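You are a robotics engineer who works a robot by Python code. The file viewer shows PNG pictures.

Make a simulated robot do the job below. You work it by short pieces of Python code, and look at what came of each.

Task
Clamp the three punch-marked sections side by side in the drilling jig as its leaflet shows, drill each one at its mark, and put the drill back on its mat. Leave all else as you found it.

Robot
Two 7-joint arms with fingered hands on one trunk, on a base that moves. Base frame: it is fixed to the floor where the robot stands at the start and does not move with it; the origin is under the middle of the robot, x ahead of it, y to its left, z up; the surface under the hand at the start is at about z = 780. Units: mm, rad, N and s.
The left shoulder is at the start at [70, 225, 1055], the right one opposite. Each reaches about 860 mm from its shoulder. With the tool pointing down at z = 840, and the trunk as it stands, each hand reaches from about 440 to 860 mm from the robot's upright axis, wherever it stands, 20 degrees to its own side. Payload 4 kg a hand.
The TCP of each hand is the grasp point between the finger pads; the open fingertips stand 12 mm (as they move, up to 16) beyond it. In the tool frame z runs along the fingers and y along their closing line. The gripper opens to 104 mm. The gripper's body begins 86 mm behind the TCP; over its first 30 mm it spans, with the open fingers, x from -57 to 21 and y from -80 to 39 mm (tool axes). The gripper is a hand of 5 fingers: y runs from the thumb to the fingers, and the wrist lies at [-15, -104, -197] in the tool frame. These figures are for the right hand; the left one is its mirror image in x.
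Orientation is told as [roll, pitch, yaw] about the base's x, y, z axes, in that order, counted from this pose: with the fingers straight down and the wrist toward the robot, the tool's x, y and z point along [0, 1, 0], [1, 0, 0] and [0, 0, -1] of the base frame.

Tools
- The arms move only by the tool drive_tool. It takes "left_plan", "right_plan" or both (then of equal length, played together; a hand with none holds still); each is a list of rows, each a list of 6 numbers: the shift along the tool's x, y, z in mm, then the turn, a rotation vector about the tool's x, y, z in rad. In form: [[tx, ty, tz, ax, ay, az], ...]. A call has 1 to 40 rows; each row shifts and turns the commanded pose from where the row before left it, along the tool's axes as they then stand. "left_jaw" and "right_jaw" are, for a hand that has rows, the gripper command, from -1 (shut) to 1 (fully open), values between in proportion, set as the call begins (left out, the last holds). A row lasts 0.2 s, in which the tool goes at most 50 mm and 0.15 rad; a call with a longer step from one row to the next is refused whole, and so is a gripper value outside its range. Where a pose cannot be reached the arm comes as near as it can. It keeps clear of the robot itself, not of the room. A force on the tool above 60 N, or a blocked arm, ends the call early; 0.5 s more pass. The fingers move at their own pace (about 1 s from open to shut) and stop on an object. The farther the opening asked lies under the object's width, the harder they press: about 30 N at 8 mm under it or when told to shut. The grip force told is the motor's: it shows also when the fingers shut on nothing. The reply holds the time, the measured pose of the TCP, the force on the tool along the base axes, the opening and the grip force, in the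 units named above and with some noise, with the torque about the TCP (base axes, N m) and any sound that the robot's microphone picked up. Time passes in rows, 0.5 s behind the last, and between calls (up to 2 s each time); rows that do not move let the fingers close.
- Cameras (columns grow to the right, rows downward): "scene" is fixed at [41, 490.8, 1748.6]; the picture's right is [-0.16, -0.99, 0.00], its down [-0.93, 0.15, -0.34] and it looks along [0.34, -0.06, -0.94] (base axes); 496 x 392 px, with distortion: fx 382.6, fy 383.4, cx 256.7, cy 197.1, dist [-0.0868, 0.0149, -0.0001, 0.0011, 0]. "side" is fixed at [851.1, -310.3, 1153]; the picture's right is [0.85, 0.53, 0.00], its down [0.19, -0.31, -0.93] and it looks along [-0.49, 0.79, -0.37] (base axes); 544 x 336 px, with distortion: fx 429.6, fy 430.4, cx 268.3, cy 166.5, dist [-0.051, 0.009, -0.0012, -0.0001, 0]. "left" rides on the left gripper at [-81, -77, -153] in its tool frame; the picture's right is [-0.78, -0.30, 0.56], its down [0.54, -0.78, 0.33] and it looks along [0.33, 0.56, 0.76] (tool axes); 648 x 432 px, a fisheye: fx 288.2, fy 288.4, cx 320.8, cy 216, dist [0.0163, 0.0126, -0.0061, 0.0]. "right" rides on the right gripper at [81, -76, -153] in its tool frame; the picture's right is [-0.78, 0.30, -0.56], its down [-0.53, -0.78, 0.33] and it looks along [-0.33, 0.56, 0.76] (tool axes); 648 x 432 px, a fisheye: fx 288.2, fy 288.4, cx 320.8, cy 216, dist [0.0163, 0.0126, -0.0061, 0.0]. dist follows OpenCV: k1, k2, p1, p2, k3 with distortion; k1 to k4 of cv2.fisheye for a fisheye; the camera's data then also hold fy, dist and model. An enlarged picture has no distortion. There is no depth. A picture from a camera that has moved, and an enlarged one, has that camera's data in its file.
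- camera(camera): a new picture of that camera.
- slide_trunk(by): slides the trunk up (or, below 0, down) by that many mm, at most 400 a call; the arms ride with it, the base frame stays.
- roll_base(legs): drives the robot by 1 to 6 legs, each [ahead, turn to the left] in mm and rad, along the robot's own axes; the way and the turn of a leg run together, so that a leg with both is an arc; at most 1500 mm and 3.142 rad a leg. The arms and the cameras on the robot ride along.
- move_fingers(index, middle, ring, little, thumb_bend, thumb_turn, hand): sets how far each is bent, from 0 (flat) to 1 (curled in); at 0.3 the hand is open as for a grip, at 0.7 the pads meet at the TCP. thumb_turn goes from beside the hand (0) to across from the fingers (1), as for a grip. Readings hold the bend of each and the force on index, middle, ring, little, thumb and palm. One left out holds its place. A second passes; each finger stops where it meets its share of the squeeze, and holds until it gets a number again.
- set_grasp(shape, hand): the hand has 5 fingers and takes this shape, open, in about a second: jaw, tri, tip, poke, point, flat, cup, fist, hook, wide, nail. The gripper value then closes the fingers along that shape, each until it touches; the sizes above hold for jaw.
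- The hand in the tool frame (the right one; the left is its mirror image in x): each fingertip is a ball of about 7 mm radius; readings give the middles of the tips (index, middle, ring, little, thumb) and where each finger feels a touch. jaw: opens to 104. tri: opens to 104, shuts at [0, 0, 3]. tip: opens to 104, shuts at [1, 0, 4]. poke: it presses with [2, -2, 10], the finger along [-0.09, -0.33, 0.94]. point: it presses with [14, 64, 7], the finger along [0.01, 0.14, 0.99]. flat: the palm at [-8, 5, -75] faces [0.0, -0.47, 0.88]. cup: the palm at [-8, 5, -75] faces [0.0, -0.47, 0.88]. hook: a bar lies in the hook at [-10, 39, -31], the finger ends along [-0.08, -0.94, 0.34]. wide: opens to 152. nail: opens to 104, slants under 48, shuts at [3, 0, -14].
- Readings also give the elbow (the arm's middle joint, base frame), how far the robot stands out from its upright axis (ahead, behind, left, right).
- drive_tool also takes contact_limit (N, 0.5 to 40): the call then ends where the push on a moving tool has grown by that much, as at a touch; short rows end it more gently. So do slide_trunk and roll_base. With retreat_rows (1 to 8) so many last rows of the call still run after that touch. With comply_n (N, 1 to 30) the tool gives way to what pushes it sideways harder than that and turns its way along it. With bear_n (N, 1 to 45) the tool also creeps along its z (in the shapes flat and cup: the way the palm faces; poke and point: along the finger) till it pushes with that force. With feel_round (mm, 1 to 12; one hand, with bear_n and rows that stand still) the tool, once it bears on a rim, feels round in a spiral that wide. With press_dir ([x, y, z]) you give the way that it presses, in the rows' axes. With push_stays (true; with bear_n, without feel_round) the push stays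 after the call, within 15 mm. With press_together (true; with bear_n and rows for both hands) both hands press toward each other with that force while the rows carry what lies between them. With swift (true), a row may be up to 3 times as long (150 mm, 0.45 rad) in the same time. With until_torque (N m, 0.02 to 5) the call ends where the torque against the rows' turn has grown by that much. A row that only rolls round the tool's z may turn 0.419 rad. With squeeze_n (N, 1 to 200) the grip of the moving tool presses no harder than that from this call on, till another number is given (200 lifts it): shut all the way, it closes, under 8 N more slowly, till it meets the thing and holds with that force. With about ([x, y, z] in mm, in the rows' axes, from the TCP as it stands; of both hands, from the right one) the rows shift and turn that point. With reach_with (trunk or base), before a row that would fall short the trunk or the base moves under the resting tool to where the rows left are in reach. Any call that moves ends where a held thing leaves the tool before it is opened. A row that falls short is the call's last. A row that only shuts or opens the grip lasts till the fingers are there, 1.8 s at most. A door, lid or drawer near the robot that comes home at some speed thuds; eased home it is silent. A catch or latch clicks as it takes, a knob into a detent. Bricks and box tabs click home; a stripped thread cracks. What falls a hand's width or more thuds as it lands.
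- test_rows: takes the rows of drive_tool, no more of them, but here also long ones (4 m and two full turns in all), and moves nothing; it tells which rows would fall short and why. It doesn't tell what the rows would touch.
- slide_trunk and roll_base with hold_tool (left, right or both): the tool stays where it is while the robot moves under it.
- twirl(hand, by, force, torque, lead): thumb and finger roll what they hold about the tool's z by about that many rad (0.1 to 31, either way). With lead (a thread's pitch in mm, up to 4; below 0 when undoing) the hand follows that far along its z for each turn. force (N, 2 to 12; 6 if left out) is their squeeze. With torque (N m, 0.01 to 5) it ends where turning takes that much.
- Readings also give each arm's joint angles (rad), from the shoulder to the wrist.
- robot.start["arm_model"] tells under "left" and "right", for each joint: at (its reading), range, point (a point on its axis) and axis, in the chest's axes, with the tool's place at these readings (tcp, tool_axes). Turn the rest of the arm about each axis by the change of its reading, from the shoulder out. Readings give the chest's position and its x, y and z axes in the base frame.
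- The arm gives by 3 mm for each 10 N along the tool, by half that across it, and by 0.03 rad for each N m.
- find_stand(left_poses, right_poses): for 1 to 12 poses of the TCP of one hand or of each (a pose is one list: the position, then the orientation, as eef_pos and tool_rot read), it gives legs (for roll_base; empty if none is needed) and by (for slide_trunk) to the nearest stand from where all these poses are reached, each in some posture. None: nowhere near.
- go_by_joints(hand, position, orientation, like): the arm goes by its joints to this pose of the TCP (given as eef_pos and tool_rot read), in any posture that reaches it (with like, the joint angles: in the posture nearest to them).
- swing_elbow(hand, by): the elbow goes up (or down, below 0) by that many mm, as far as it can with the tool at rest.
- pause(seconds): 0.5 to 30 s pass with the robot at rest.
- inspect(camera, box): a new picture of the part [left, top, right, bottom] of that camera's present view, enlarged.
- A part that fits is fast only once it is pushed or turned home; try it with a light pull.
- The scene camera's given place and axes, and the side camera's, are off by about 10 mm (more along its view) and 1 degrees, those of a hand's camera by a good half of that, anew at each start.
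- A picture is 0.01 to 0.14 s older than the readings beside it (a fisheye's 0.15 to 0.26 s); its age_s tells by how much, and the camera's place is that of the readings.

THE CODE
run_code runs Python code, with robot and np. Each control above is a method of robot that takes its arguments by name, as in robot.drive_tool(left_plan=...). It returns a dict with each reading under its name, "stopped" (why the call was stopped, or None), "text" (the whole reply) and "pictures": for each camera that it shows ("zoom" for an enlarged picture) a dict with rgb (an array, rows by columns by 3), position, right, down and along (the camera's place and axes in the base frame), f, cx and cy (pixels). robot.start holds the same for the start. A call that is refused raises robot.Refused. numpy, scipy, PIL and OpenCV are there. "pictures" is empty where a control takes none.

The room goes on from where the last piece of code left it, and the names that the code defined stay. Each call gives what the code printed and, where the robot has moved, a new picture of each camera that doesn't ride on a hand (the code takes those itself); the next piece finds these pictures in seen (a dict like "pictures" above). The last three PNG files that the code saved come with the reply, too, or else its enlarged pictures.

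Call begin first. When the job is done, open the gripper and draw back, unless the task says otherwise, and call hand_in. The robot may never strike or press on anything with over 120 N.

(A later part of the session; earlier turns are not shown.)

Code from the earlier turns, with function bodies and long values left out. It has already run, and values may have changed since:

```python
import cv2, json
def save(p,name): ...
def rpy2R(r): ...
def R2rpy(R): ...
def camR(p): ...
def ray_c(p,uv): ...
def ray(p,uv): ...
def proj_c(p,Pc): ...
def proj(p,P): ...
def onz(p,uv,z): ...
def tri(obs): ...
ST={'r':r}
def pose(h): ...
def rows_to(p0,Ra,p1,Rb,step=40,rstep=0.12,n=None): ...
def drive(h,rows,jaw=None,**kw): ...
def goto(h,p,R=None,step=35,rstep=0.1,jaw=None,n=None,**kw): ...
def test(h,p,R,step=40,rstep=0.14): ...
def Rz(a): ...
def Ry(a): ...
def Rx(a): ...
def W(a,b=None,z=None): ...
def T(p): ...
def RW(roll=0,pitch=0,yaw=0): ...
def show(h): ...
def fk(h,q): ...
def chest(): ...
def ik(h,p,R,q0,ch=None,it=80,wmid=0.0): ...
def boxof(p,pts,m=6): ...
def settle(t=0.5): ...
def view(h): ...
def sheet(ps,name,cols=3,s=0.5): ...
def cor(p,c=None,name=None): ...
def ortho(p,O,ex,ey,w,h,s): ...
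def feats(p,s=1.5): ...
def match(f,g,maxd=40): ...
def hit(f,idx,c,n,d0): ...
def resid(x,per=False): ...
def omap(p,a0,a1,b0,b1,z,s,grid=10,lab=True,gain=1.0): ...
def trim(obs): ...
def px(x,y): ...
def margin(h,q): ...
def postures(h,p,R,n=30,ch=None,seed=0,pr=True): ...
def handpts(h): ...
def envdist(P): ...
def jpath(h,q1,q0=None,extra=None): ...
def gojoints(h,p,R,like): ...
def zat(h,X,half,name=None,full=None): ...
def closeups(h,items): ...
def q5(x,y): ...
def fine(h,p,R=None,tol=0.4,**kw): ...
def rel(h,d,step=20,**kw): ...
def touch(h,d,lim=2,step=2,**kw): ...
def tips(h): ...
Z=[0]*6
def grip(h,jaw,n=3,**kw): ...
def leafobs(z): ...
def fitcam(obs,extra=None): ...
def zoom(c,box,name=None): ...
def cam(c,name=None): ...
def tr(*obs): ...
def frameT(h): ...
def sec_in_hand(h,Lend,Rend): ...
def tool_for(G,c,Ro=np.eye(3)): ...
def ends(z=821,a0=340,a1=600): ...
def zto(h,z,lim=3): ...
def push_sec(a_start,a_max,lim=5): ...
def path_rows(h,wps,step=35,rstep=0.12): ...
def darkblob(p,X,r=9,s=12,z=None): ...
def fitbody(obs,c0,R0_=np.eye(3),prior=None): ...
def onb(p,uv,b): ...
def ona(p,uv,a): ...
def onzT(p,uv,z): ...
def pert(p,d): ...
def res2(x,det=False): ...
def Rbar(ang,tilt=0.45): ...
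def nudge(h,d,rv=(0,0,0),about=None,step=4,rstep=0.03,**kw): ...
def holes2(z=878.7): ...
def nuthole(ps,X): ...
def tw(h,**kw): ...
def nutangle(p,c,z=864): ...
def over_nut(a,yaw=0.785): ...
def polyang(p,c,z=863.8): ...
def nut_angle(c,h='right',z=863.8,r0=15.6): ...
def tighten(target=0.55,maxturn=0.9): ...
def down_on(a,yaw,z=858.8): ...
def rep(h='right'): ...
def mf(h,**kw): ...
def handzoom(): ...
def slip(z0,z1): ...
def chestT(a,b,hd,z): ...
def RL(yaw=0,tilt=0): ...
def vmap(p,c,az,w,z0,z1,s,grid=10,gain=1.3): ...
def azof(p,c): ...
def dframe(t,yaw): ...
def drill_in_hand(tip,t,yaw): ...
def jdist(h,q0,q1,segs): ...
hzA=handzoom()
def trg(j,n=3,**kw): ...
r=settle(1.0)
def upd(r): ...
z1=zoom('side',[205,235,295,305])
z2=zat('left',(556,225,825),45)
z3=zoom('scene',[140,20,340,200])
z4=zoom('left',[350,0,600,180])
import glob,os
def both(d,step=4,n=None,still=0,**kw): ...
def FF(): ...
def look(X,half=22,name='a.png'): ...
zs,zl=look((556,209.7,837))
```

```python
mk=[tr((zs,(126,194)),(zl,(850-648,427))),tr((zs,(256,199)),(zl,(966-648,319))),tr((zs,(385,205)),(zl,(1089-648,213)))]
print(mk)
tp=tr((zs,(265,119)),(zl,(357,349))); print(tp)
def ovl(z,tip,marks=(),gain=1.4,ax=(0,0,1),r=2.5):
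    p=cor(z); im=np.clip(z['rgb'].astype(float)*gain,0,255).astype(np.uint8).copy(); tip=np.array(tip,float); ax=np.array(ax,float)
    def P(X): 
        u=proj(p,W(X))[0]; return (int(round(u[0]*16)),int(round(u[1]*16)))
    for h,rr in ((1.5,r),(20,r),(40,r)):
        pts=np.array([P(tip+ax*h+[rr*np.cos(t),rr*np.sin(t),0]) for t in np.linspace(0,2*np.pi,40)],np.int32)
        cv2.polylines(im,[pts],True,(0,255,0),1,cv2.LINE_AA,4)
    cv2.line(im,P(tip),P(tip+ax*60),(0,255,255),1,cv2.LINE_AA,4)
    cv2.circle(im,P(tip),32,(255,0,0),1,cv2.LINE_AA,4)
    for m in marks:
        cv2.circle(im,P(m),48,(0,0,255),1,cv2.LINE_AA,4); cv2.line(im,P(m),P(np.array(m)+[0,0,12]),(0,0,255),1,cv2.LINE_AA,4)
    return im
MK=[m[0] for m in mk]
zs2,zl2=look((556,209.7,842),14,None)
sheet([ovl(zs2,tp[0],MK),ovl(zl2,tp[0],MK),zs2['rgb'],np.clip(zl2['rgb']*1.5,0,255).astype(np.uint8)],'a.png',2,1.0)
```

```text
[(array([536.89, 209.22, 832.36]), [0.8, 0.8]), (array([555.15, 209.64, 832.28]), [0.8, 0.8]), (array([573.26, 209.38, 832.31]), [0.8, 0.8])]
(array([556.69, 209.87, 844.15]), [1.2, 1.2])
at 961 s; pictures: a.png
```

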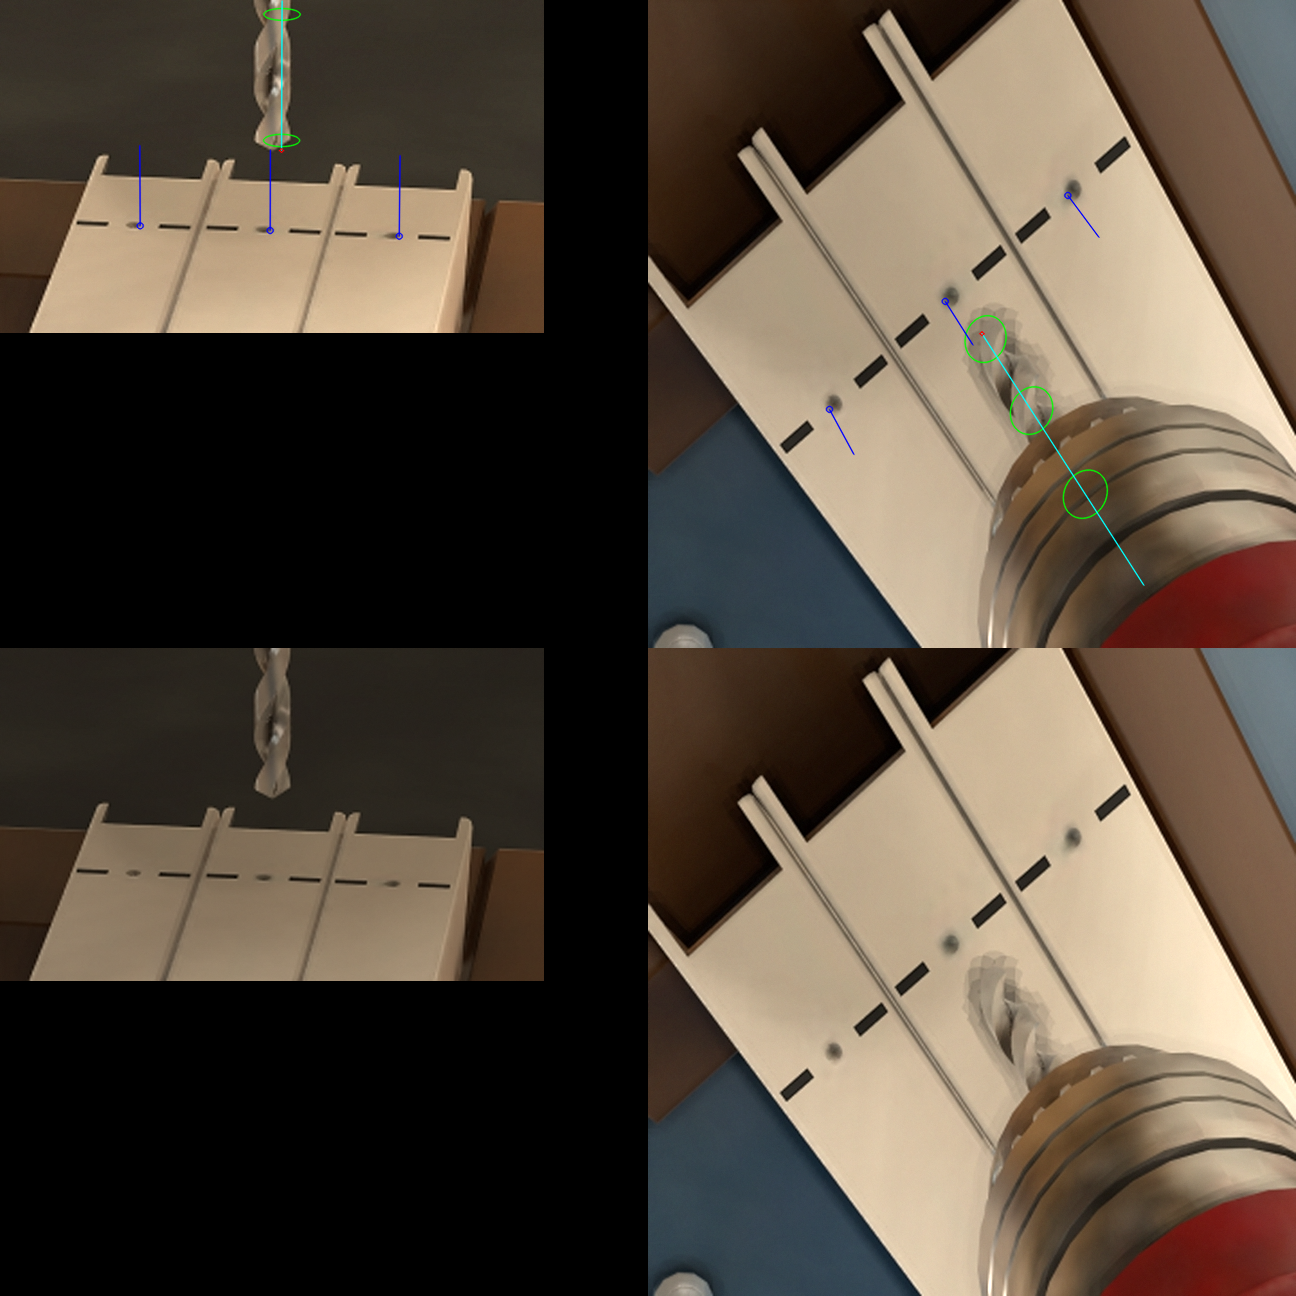

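```python
SB=[268,136,298,170]
def sidetip(z,thr=None):
    g=cv2.cvtColor(z['rgb'],cv2.COLOR_RGB2GRAY).astype(float); p=cor(z)
    return g,p
def bitx(X0=(556,209.7,853)):
    z=zat('side',X0,14); g=cv2.cvtColor(z['rgb'],cv2.COLOR_RGB2GRAY).astype(float); p=cor(z)
    u=proj(p,W(X0))[0]; x0=int(u[0]); 
    sub=g[int(u[1])-120:int(u[1])+75,x0-50:x0+50]; bg=np.median(sub); m=sub>bg+22
    m=cv2.morphologyEx(m.astype(np.uint8),cv2.MORPH_OPEN,np.ones((3,3)))
    ys,xs=np.nonzero(m); yb=ys.max(); sel=ys>yb-110
    xc=(np.percentile(xs[sel],1)+np.percentile(xs[sel],99))/2+x0-50; yb+=int(u[1])-120
    return np.round(onb(p,(xc,yb),209.7),2),z
out=[]
print('open',bitx()[0],bitx()[0])
trg(0.15,squeeze_n=12); print('touch',bitx()[0],bitx()[0])
trg(-0.3,n=5); print('pressed',bitx()[0],bitx()[0]); 
settle(1); print('pressed',bitx()[0],bitx()[0]); FF()
trg(0.15,n=4); settle(1); print('touch',bitx()[0],bitx()[0]); FF()
```

```text
open [553.76 209.7  842.06] [553.71 209.7  842.06]
jaw 0.15 gap 61.4 gf 0.1 ff [0.4, 0.0, 0.1, 0.0, 0.0, 0.1] touch [[0.2, 32.6, 4.2], None, None, None, None] bend [0.46, 0.93, 0.95, 0.96, 0.47, 1.0]
   tips [[487.8, 206.9, 1034.1], [487.6, 207.2, 1110.0]] FL [ 0.07 -0.09 -0.36] FR [  0.04   0.16 -12.67] TqR [ 0.23 -0.22 -0.02]
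touch [553.37 209.7  842.04] [553.37 209.7  842.04]
  >> heard: click
jaw -0.3 gap 45.9 gf 11.9 ff [9.3, 0.0, 0.0, 0.0, 10.5, 0.0] touch [[-0.2, 26.3, 4.4], None, None, None, [1.3, -27.3, 3.7]] bend [0.52, 1.0, 1.0, 1.0, 0.52, 1.0]
   tips [[488.0, 205.3, 1042.7], [487.6, 207.4, 1104.4]] FL [-0.6  -0.44  0.71] FR [  0.48   0.1  -13.82] TqR [ 0.28 -0.35  0.  ]
pressed [554.81 209.7  842.1 ] [554.88 209.7  842.1 ]
pressed [554.95 209.7  842.11] [554.74 209.7  842.1 ]
t 966.9 zR 1032.1 zL 1072.4 chest 1217.1 FL [-0.6 -0.2  1.7] FR [  0.6   0.4 -14.8] sum [-0.   0.2  0. ] TqR [ 0.36 -0.39  0.01] gap 45.8 ffL 9.2 10.6
jaw 0.15 gap 62.4 gf 0.0 ff [0.5, 0.0, 0.0, 0.0, 0.1, 0.0] touch [[-0.3, 30.8, 4.0], None, None, None, None] bend [0.46, 0.93, 0.95, 0.96, 0.45, 1.0]
   tips [[487.8, 206.9, 1034.0], [487.7, 206.8, 1109.4]] FL [-0.25  0.12  0.12] FR [ -0.01  -0.16 -13.2 ] TqR [ 0.25 -0.27  0.02]
touch [552.85 209.7  842.02] [552.85 209.7  842.02]
t 971.2 zR 1032.7 zL 1071.9 chest 1217.1 FL [-0.1  0.1 -0.7] FR [  0.1  -0.2 -12.5] sum [-0.  -0.1 -0.1] TqR [ 0.24 -0.25 -0.04] gap 61.3 ffL 0.9 0.0
at 971 s; pictures: scene, side, 1138_zoom.png, 1142_zoom.png, 1144_zoom.png
```

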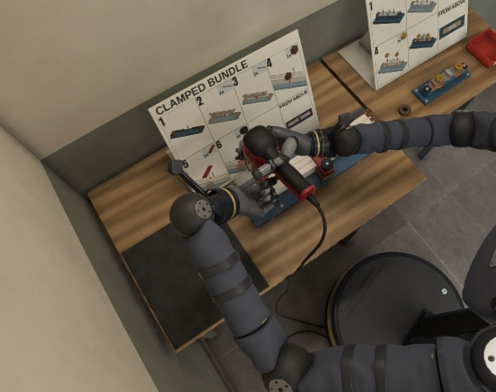

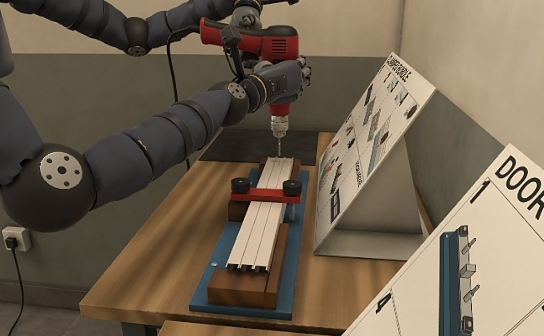

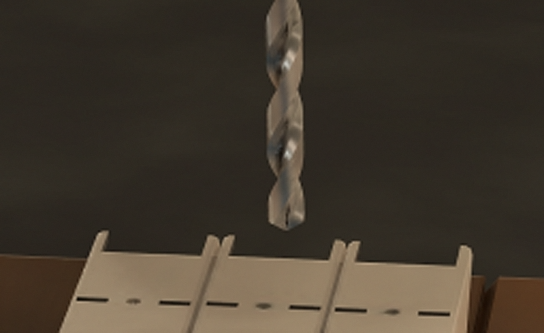

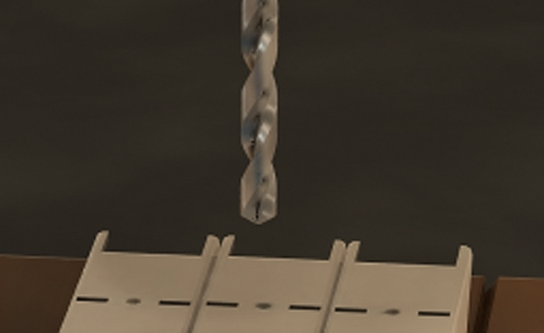

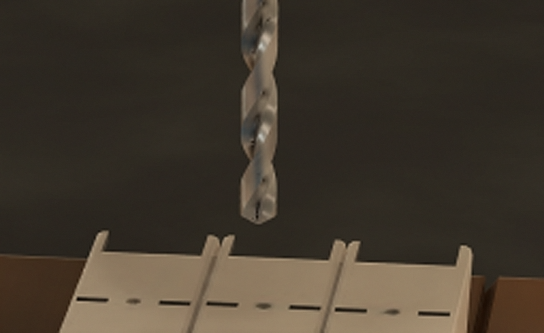

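```python
MK=[np.array(m) for m in [(537.3,209.5,832.3),(555.4,209.6,832.3),(573.5,209.6,832.3)]]
def sz():
    z=zoom('side',[272,137,288,157]); return z
z=zat('side',(556,209.7,853),14); pS=cor(z)
SBOX=None
def bitx():
    z=zat('side',(556,209.7,853),14); g=cv2.cvtColor(z['rgb'],cv2.COLOR_RGB2GRAY).astype(float)
    sub=g[90:215]; bg=np.median(sub); m=cv2.morphologyEx((sub>bg+20).astype(np.uint8),cv2.MORPH_OPEN,np.ones((3,3)))
    xs=np.nonzero(m.sum(0)>=6)[0]; xc=(xs.min()+xs.max())/2
    return round(float(onb(z,(xc,150),209.6)[0]-AOFF),2)
AOFF=onb(z,(263,306),209.6)[0]-555.4; print(AOFF, onb(z,(133,301),209.5), onb(z,(263,306),209.6), onb(z,(392,312),209.6))
trg(0.35); print('open',bitx())
nudge('left',(0,0,1.8)); 
trg(-0.3,n=5); settle(0.5); print('pressed',bitx(),bitx()); FF()
trg(0.35,n=4); settle(0.5); print('open',bitx(),bitx()); FF()
save(zoom('right',[200,250,380,400]),'a.png')
```

```text
-1.1851360464061145 [535.91 209.5  832.29] [554.21 209.6  832.29] [572.3  209.6  832.17]
jaw 0.35 gap 72.2 gf 0.1 ff [0.1, 0.0, 0.1, 0.0, 0.0, 0.0] touch None bend [0.43, 0.93, 0.95, 0.96, 0.42, 1.0]
   tips [[487.8, 206.8, 1030.0], [487.4, 208.3, 1115.5]] FL [-0.01  0.21 -0.22] FR [  0.09   0.05 -12.92] TqR [ 0.25 -0.27 -0.02]
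open 555.63
  >> heard: click
jaw -0.3 gap 47.4 gf 12.1 ff [10.7, 0.1, 0.0, 0.1, 10.4, 0.0] touch [[-0.3, 25.7, 4.3], None, None, None, [0.6, -26.5, 4.3]] bend [0.52, 1.0, 1.0, 1.0, 0.51, 1.0]
   tips [[486.8, 208.2, 1043.1], [486.5, 209.1, 1105.4]] FL [-0.5  -0.3  -0.22] FR [  0.57   0.49 -12.71] TqR [ 0.28 -0.28 -0.01]
pressed 556.26 556.19
t 975.4 zR 1032.3 zL 1074.0 chest 1217.1 FL [-1.6 -0.7  0.2] FR [  1.5   0.9 -13.4] sum [-0.1  0.2 -0. ] TqR [ 0.28 -0.25 -0.06] gap 47.4 ffL 10.6 10.5
jaw 0.35 gap 70.3 gf 0.1 ff [0.0, 0.0, 0.0, 0.1, 0.0, 0.1] touch None bend [0.43, 0.93, 0.95, 0.96, 0.43, 1.0]
   tips [[487.0, 207.8, 1032.7], [487.3, 209.6, 1116.4]] FL [-0.43 -0.15 -0.29] FR [  0.36   0.06 -12.62] TqR [ 0.25 -0.28 -0.03]
open 557.58 557.58
t 979.5 zR 1032.4 zL 1073.9 chest 1217.1 FL [ 0.3  0.2 -0.2] FR [ -0.4  -0.4 -13.1] sum [-0.2 -0.1 -0.2] TqR [ 0.31 -0.26  0.  ] gap 70.3 ffL 0.1 0.1
at 979 s; pictures: scene, side, a.png
```

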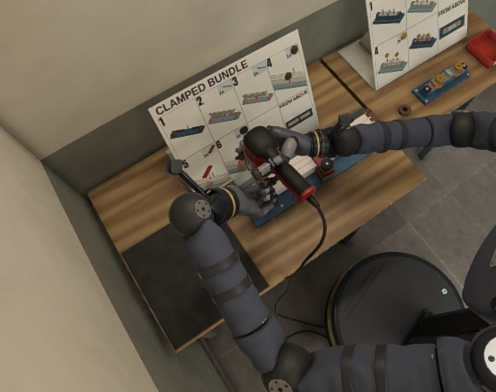

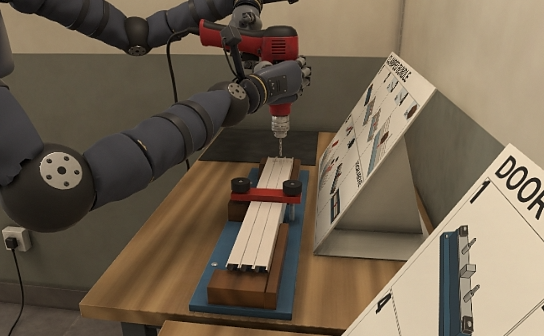

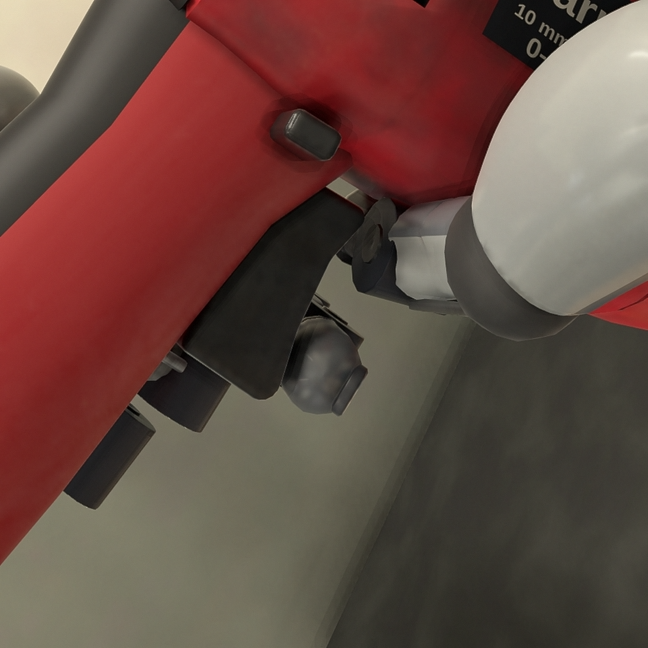

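```python
print(slip(hzA,handzoom()))
both((-2.2,0,0),still=2); print(bitx()); 
upd(robot.slide_trunk(by=-8)); settle(0.5); FF()
def refine(z,marks):
    """pixel shift between the predicted and seen punch marks"""
    p=cor(z); g=cv2.GaussianBlur(cv2.cvtColor(z['rgb'],cv2.COLOR_RGB2GRAY).astype(float),(0,0),2); out=[]
    for m in marks:
        u=proj(p,W(m))[0]; s=p['f']/np.linalg.norm(W(m)-p['position'])
        if z['hand']=='side': u=u+[-1.2*s,0]
        w=int(2.0*s); x0,y0=int(u[0])-w,int(u[1])-w
        sub=g[y0:y0+2*w+1,x0:x0+2*w+1]; d=np.clip(np.percentile(sub,70)-sub,0,None); d[d<0.5*d.max()]=0
        ys,xs=np.mgrid[:sub.shape[0],:sub.shape[1]]
        out.append(np.array([x0+(d*xs).sum()/d.sum(),y0+(d*ys).sum()/d.sum()])-proj(p,W(m))[0])
    return np.array(out)
def view(k,ref,h=0,name='a.png',half=14,dab=(0,0)):
    zs,zl=look(MK[k]+[0,0,4],half,None); ims=[]; raw=[]
    for z in (zs,zl):
        sh=refine(z,[MK[i] for i in ref]); print(z['hand'],np.round(sh,1).tolist())
        z['cx']+=sh[:,0].mean(); z['cy']+=sh[:,1].mean()
        im=ovl(z,MK[k]+[dab[0],dab[1],h],[MK[i] for i in ref],1.5); rw=np.clip(z['rgb']*1.5,0,255).astype(np.uint8)
        u=proj(cor(z),W(MK[k]+[0,0,4]))[0].astype(int); 
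        for src,dst in ((im,ims),(rw,raw)):
            c=np.pad(src,((200,200),(200,200),(0,0)))[u[1]+200-130:u[1]+200+110,u[0]+200-120:u[0]+200+120]
            dst.append(cv2.resize(c,None,fx=2.3,fy=2.3,interpolation=cv2.INTER_CUBIC))
    sheet(ims+raw,name,2,1.0); return zs,zl
zs,zl=view(1,[0,2],h=3.5)
```

```text
[(1, 3, 0.99), (2, 3, 0.97), (2, 2, 0.99)]
554.51
t 981.7 zR 1025.1 zL 1066.6 chest 1209.8 FL [0.5 0.  0. ] FR [  0.2   0.1 -13.2] sum [ 0.6  0.1 -0.1] TqR [ 0.25 -0.27  0.03] gap 70.3 ffL 0.1 0.1
side [[-9.1, -0.6], [-8.2, -0.0]]
left [[3.4, -8.9], [4.9, -9.6]]
at 982 s; pictures: scene, side, a.png
```

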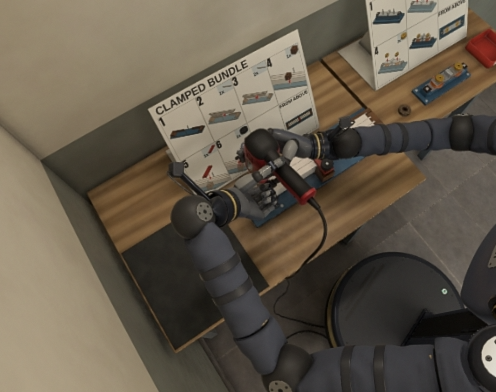

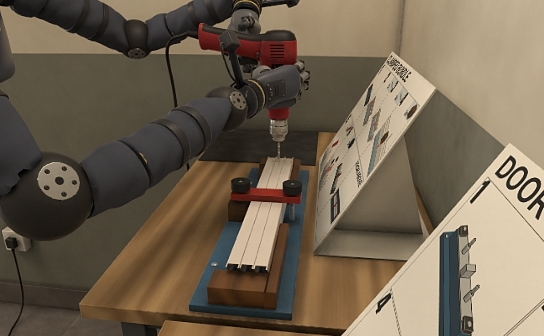

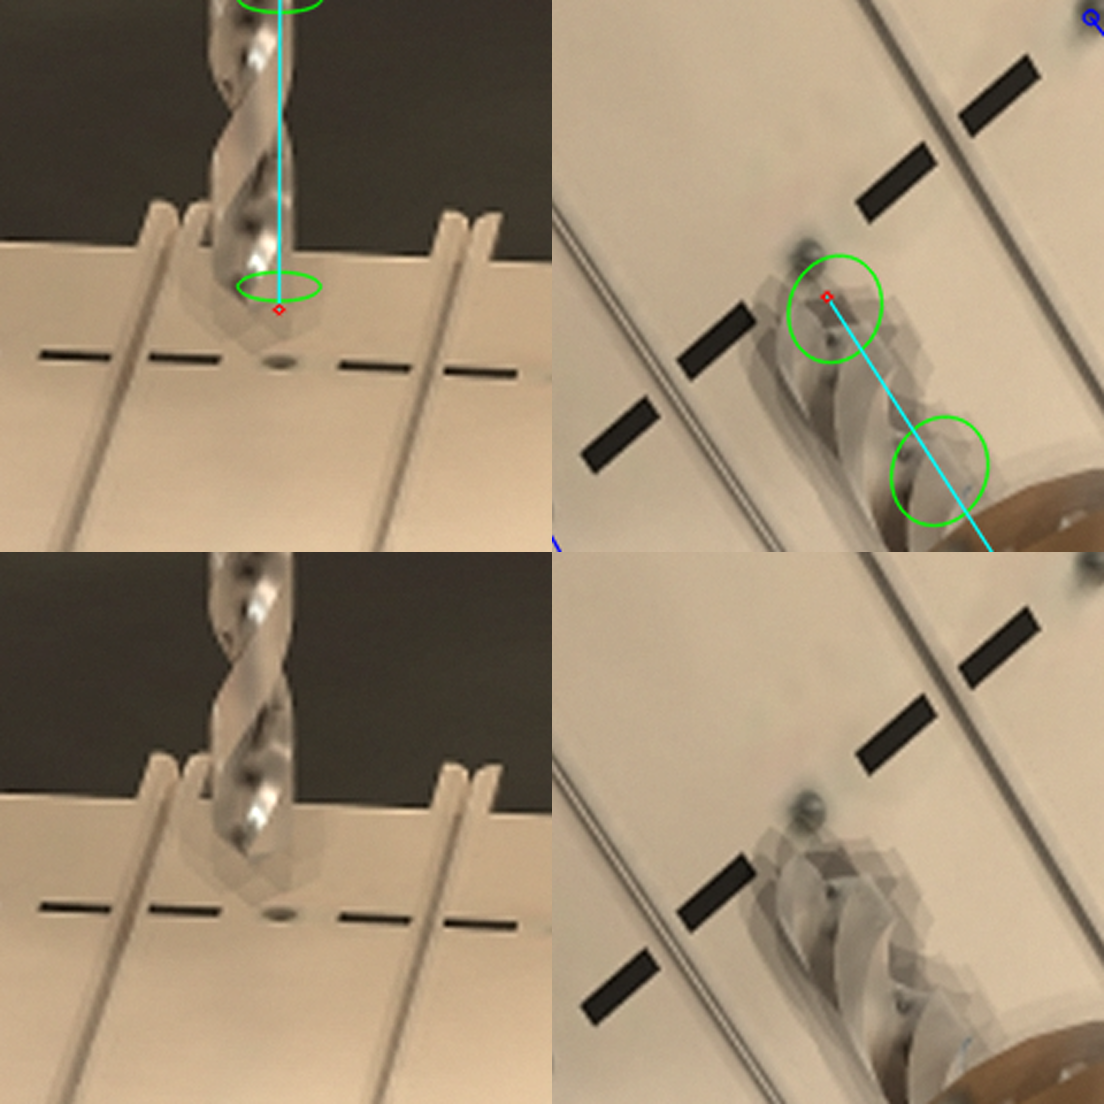

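```python
both((1.5,1.0,-2.2),still=2); FF()
zs,zl=view(1,[0,2],h=1.8)
```

```text
t 982.5 zR 1021.6 zL 1063.6 chest 1209.8 FL [-0.2 -0.   0. ] FR [ -0.2   0.3 -13.2] sum [-0.4  0.2 -0.1] TqR [ 0.28 -0.27  0.03] gap 70.3 ffL 0.1 0.0
side [[-9.0, -0.7], [-8.1, -0.0]]
left [[2.4, -11.4], [2.7, -11.0]]
at 983 s; pictures: scene, side, a.png
```

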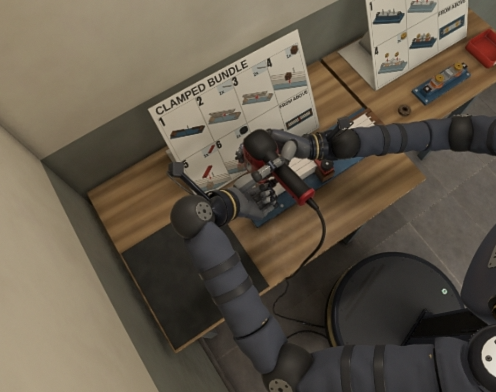

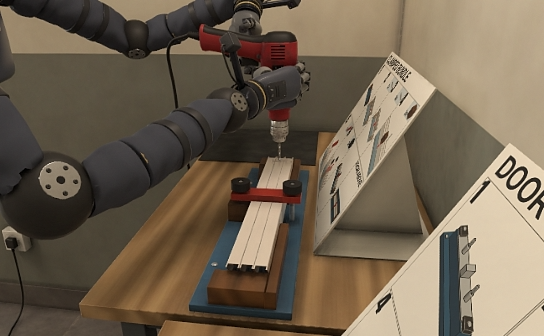

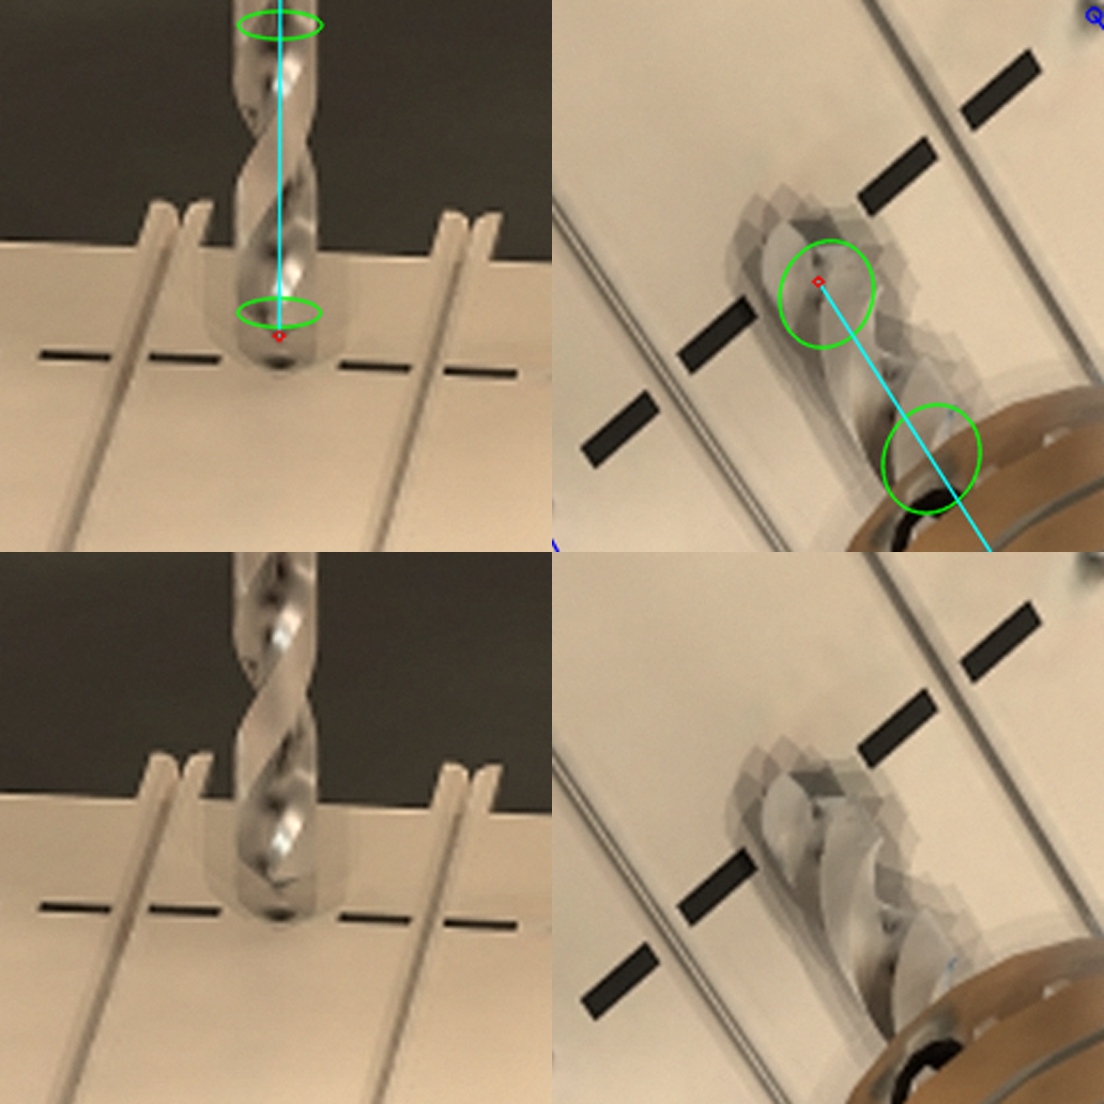

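```python
both((0.1,-0.9,0),still=2); FF()
zs,zl=view(1,[0,2],h=1.4)
```

```text
t 983.6 zR 1021.8 zL 1064.0 chest 1209.8 FL [-0.1 -0.1 -0.1] FR [  0.2  -0.  -13.2] sum [ 0.1 -0.1 -0.2] TqR [ 0.26 -0.27 -0.04] gap 70.3 ffL 0.1 0.0
side [[-9.0, -0.6], [-8.2, -0.1]]
left [[3.2, -2.1], [-2.1, 2.4]]
at 984 s; pictures: scene, side, a.png
```

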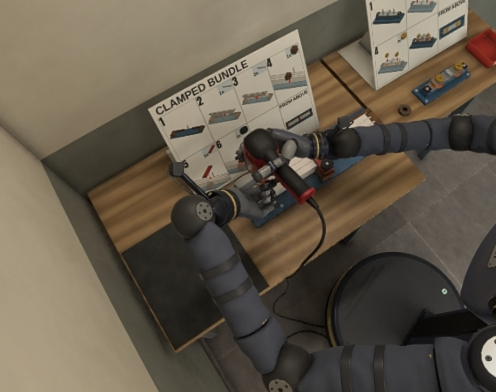

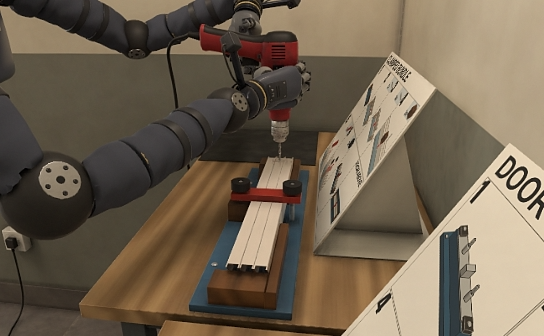

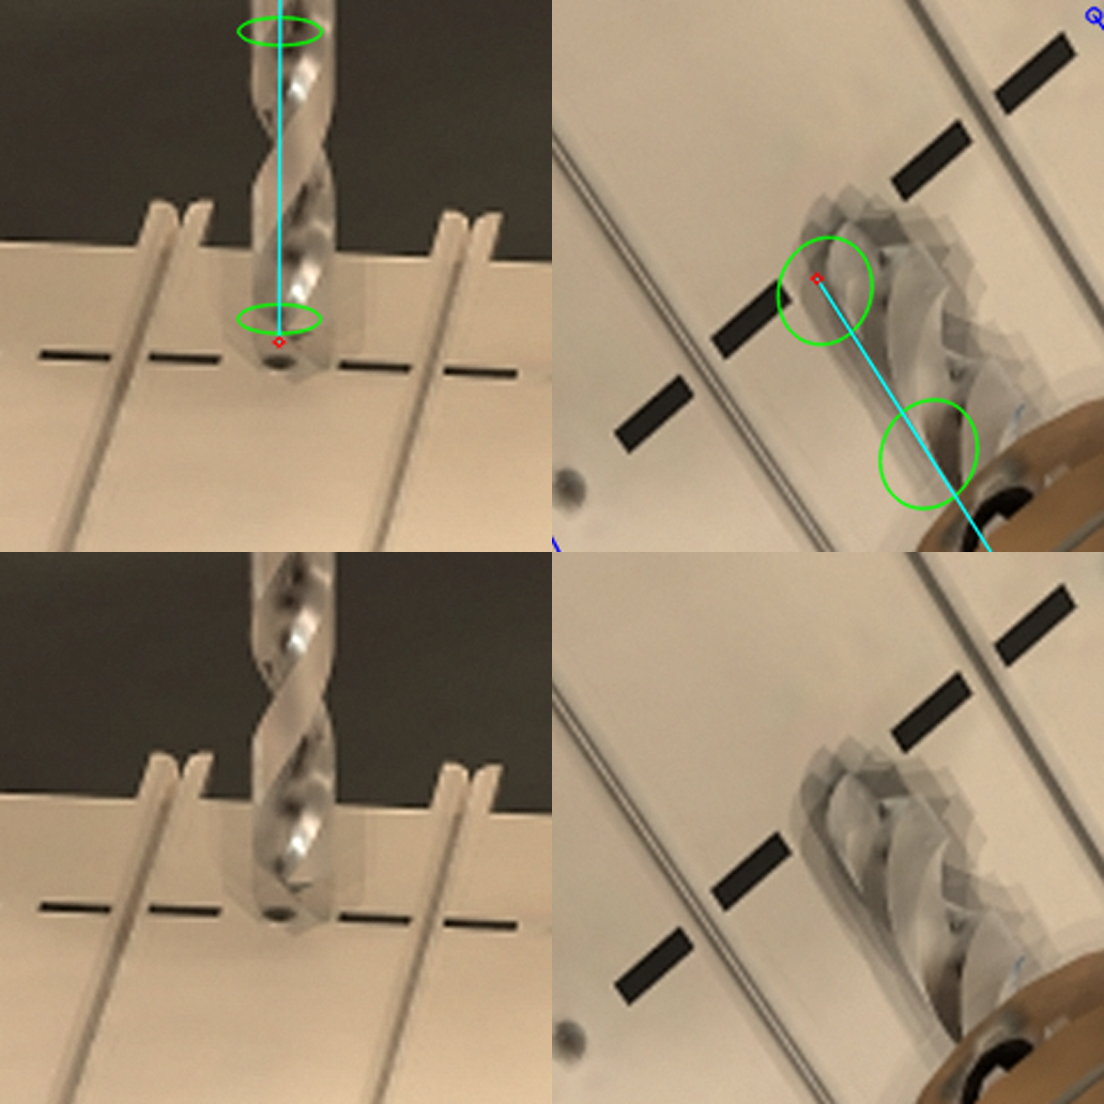

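```python
DASH=[m+np.array([s*5.7,0,0]) for m in MK for s in (-1,1)]
def refine(z,marks=None):
    """pixel shift between predicted and seen dashes"""
    p=cor(z); g=cv2.cvtColor(z['rgb'],cv2.COLOR_RGB2GRAY).astype(np.float32); H,Wd=g.shape
    m=np.zeros((H*4,Wd*4),np.uint8)
    for d in DASH:
        pts=np.array([proj(p,W(d+[i*2.15,j*0.6,0]))[0] for i,j in ((-1,-1),(1,-1),(1,1),(-1,1))])
        cv2.fillPoly(m,[np.round(pts*4+1.5).astype(np.int32)],255)
    m=cv2.resize(m,(Wd,H),interpolation=cv2.INTER_AREA).astype(np.float32)/255
    t=m-cv2.GaussianBlur(m,(0,0),5); ys,xs=np.nonzero(m>0.1); y0,y1,x0,x1=ys.min()-12,ys.max()+12,xs.min()-12,xs.max()+12
    S=34; gp=np.pad(-g,S+20,mode='edge'); w=gp[y0+20:y1+20+2*S,x0+20:x1+20+2*S]
    c=cv2.matchTemplate(w,np.pad(t,20)[y0+20:y1+20,x0+20:x1+20],cv2.TM_CCORR); _,v,_,l=cv2.minMaxLoc(c)
    def sub(a,b,cc): return 0.5*(a-cc)/(a-2*b+cc)
    x,y=l; dx=sub(c[y,x-1],c[y,x],c[y,x+1]); dy=sub(c[y-1,x],c[y,x],c[y+1,x])
    return np.array([[x+dx-S,y+dy-S]])
both((-0.6,0.5,0),still=2); FF()
zs,zl=view(1,[0,2],h=1.4)
```

```text
t 984.4 zR 1022.9 zL 1063.9 chest 1209.8 FL [ 0.3 -0.3 -0.3] FR [ -0.1   0.1 -13.2] sum [ 0.2 -0.2 -0.4] TqR [ 0.25 -0.28  0.02] gap 70.3 ffL 0.1 0.0
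side [[-8.800000190734863, -0.20000000298023224]]
left [[14.5, -11.5]]
at 984 s; pictures: scene, side, a.png
```

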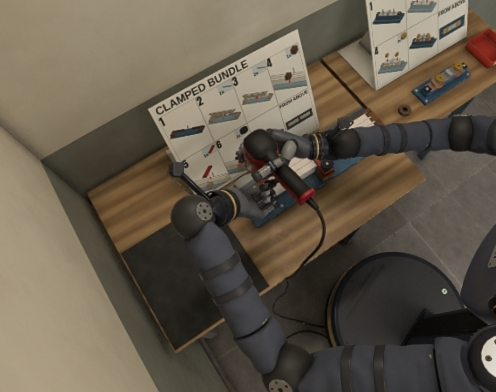

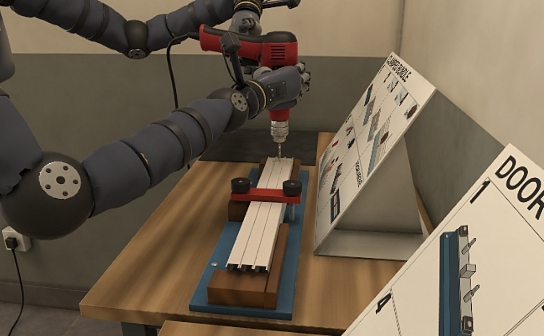

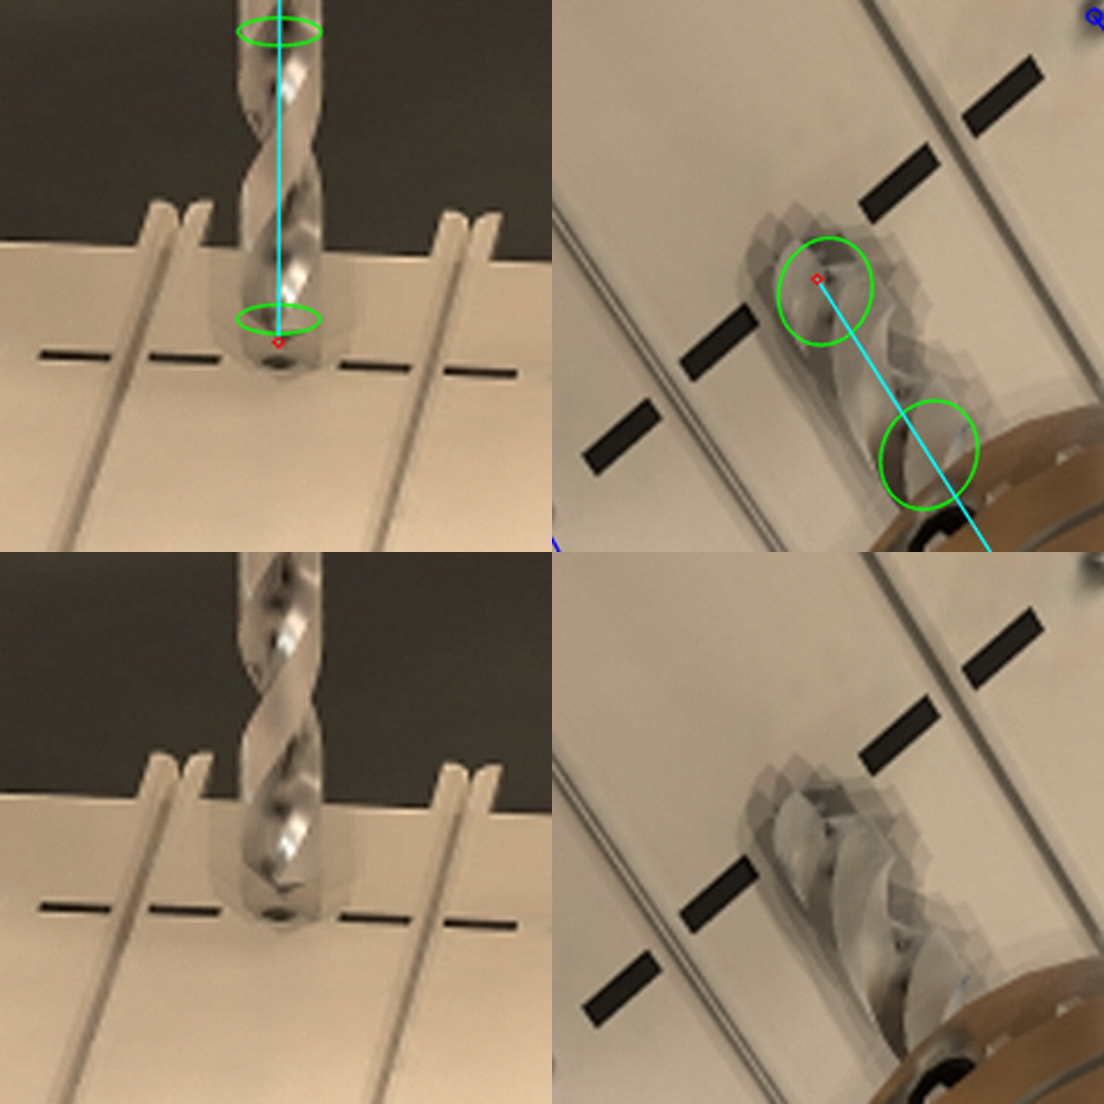

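```python
for i in range(4):
    upd(robot.slide_trunk(by=-1.0)); settle(0.5); f=FF()
    if f[2]>4: break
zs,zl=view(1,[0,2],h=0)
```

```text
t 985.4 zR 1023.0 zL 1062.1 chest 1209.8 FL [ 0.3 -0.   0. ] FR [  0.   -0.1 -13. ] sum [ 0.4 -0.1  0.1] TqR [ 0.3  -0.29 -0.01] gap 70.3 ffL 0.0 0.0
t 986.5 zR 1021.4 zL 1060.8 chest 1209.8 FL [-0.6  0.1 -0.1] FR [  0.4   0.3 -13.3] sum [-0.2  0.4 -0.4] TqR [ 0.29 -0.26 -0.01] gap 70.3 ffL 0.0 0.0
t 987.7 zR 1019.3 zL 1061.0 chest 1207.9 FL [ 0.1 -0.5 -0.1] FR [ -0.1   0.  -10. ] sum [ 0.  -0.5  3. ] TqR [ 0.24 -0.32  0.03] gap 70.3 ffL 0.0 0.0
t 988.9 zR 1019.1 zL 1059.3 chest 1207.9 FL [-0.2 -0.3  0.3] FR [ 0.3  0.6 -8.7] sum [0.1 0.2 4.6] TqR [ 0.23 -0.3  -0.01] gap 70.3 ffL 0.1 0.0
side [[-8.899999618530273, -0.20000000298023224]]
left [[2.5, -16.600000381469727]]
at 989 s; pictures: scene, side, a.png
```

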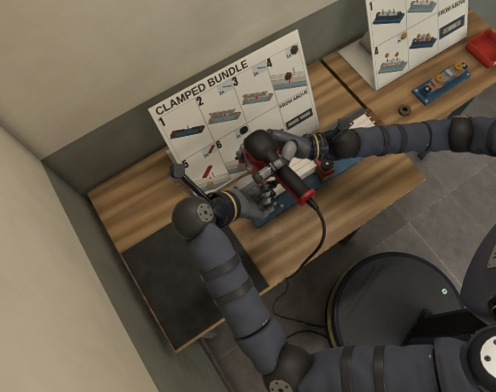

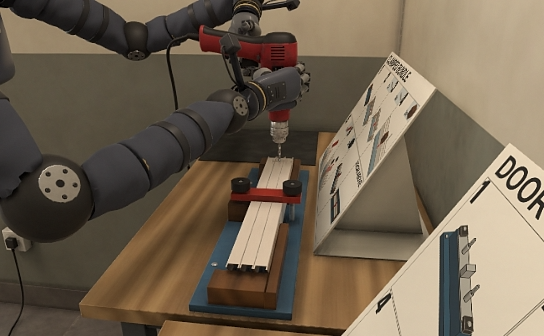

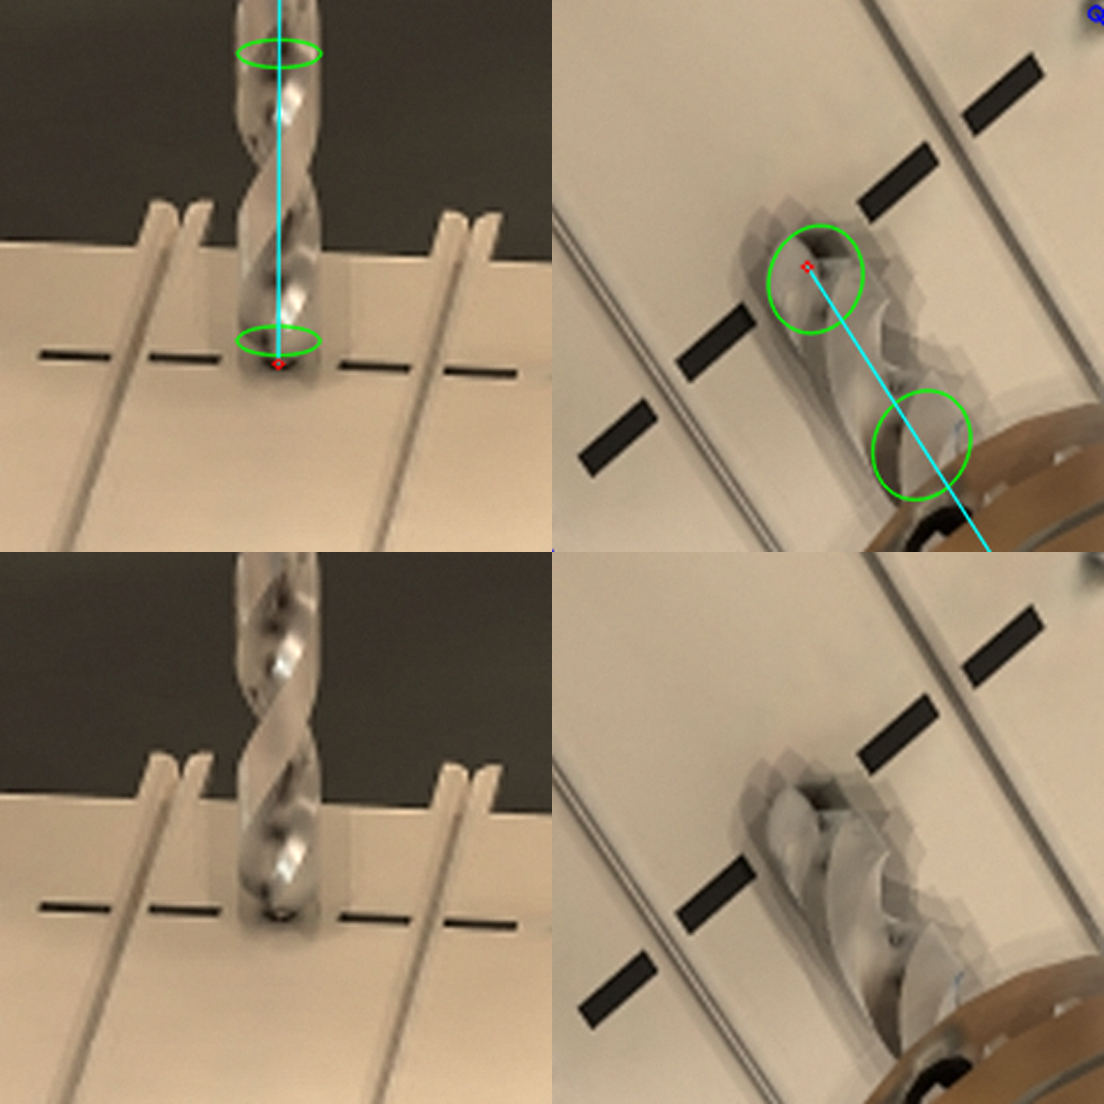

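```python
def chuckzoom(): return zoom('side',[255,105,305,170])
both((0,0,-1.5),still=2); FF()
cz0=chuckzoom(); hz0=handzoom()
trg(-0.3,n=5)
FF()
for i in range(3):
    settle(0.7); FF()
cz1=chuckzoom()
zs,zl=view(1,[0,2],h=0)
trg(0.35,n=3); FF()
print(slip(hz0,handzoom()))
sheet([cz0,cz1],'b.png',2,1.0)
```

```text
t 990.5 zR 1019.0 zL 1057.1 chest 1207.9 FL [-0.  -0.   0.1] FR [ 0.5  0.6 -3.6] sum [0.4 0.6 9.6] TqR [ 0.11 -0.4  -0.01] gap 70.3 ffL 0.0 0.1
  >> heard: click
jaw -0.3 gap 46.3 gf 11.0 ff [9.2, 0.0, 0.1, 0.0, 11.5, 0.0] touch [[0.2, 23.9, 3.2], None, None, None, [0.5, -28.4, 3.9]] bend [0.53, 1.0, 1.0, 1.0, 0.52, 1.0]
   tips [[486.5, 207.6, 1031.1], [486.6, 208.3, 1091.8]] FL [-0.25 -0.37  1.21] FR [-0.03  0.93 -2.32] TqR [ 0.19 -0.41  0.03]
t 992.4 zR 1019.1 zL 1058.9 chest 1207.8 FL [-0.2 -0.4  1.2] FR [-0.   0.9 -2.3] sum [-0.3  0.6 12. ] TqR [ 0.19 -0.41  0.03] gap 46.3 ffL 9.2 11.5
t 993.3 zR 1019.1 zL 1058.9 chest 1207.8 FL [-0.6 -0.4  2.8] FR [ 0.   0.7 -2.5] sum [-0.6  0.3 13.4] TqR [ 0.2  -0.41  0.01] gap 46.3 ffL 9.3 11.6
t 994.3 zR 1019.1 zL 1058.9 chest 1207.8 FL [-0.8 -0.6  2.8] FR [-0.   0.1 -3. ] sum [-0.8 -0.4 12.9] TqR [ 0.13 -0.38  0.03] gap 46.3 ffL 9.2 11.6
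t 995.3 zR 1019.1 zL 1058.9 chest 1207.8 FL [-0.6 -0.3  2.5] FR [-0.   0.8 -3.5] sum [-0.7  0.5 12.1] TqR [ 0.17 -0.42  0.02] gap 46.3 ffL 9.2 11.6
side [[-8.899999618530273, -0.20000000298023224]]
left [[2.5999999046325684, -15.399999618530273]]
jaw 0.35 gap 70.0 gf 0.0 ff [0.0, 0.1, 0.1, 0.1, 0.0, 0.0] touch None bend [0.43, 0.93, 0.95, 0.96, 0.42, 1.0]
   tips [[486.7, 205.9, 1015.4], [486.7, 207.3, 1100.6]] FL [ 0.04  0.04 -0.4 ] FR [  0.18  -0.11 -12.74] TqR [ 0.25 -0.24 -0.03]
t 1000.8 zR 1016.0 zL 1057.6 chest 1206.9 FL [ 0.   0.  -0.4] FR [  0.2  -0.1 -12.7] sum [ 0.2 -0.1 -0. ] TqR [ 0.25 -0.24 -0.03] gap 70.0 ffL 0.0 0.0
[(3, 2, 0.99), (4, 3, 0.98), (3, 2, 1.0)]
at 1001 s; pictures: scene, side, a.png, b.png
```

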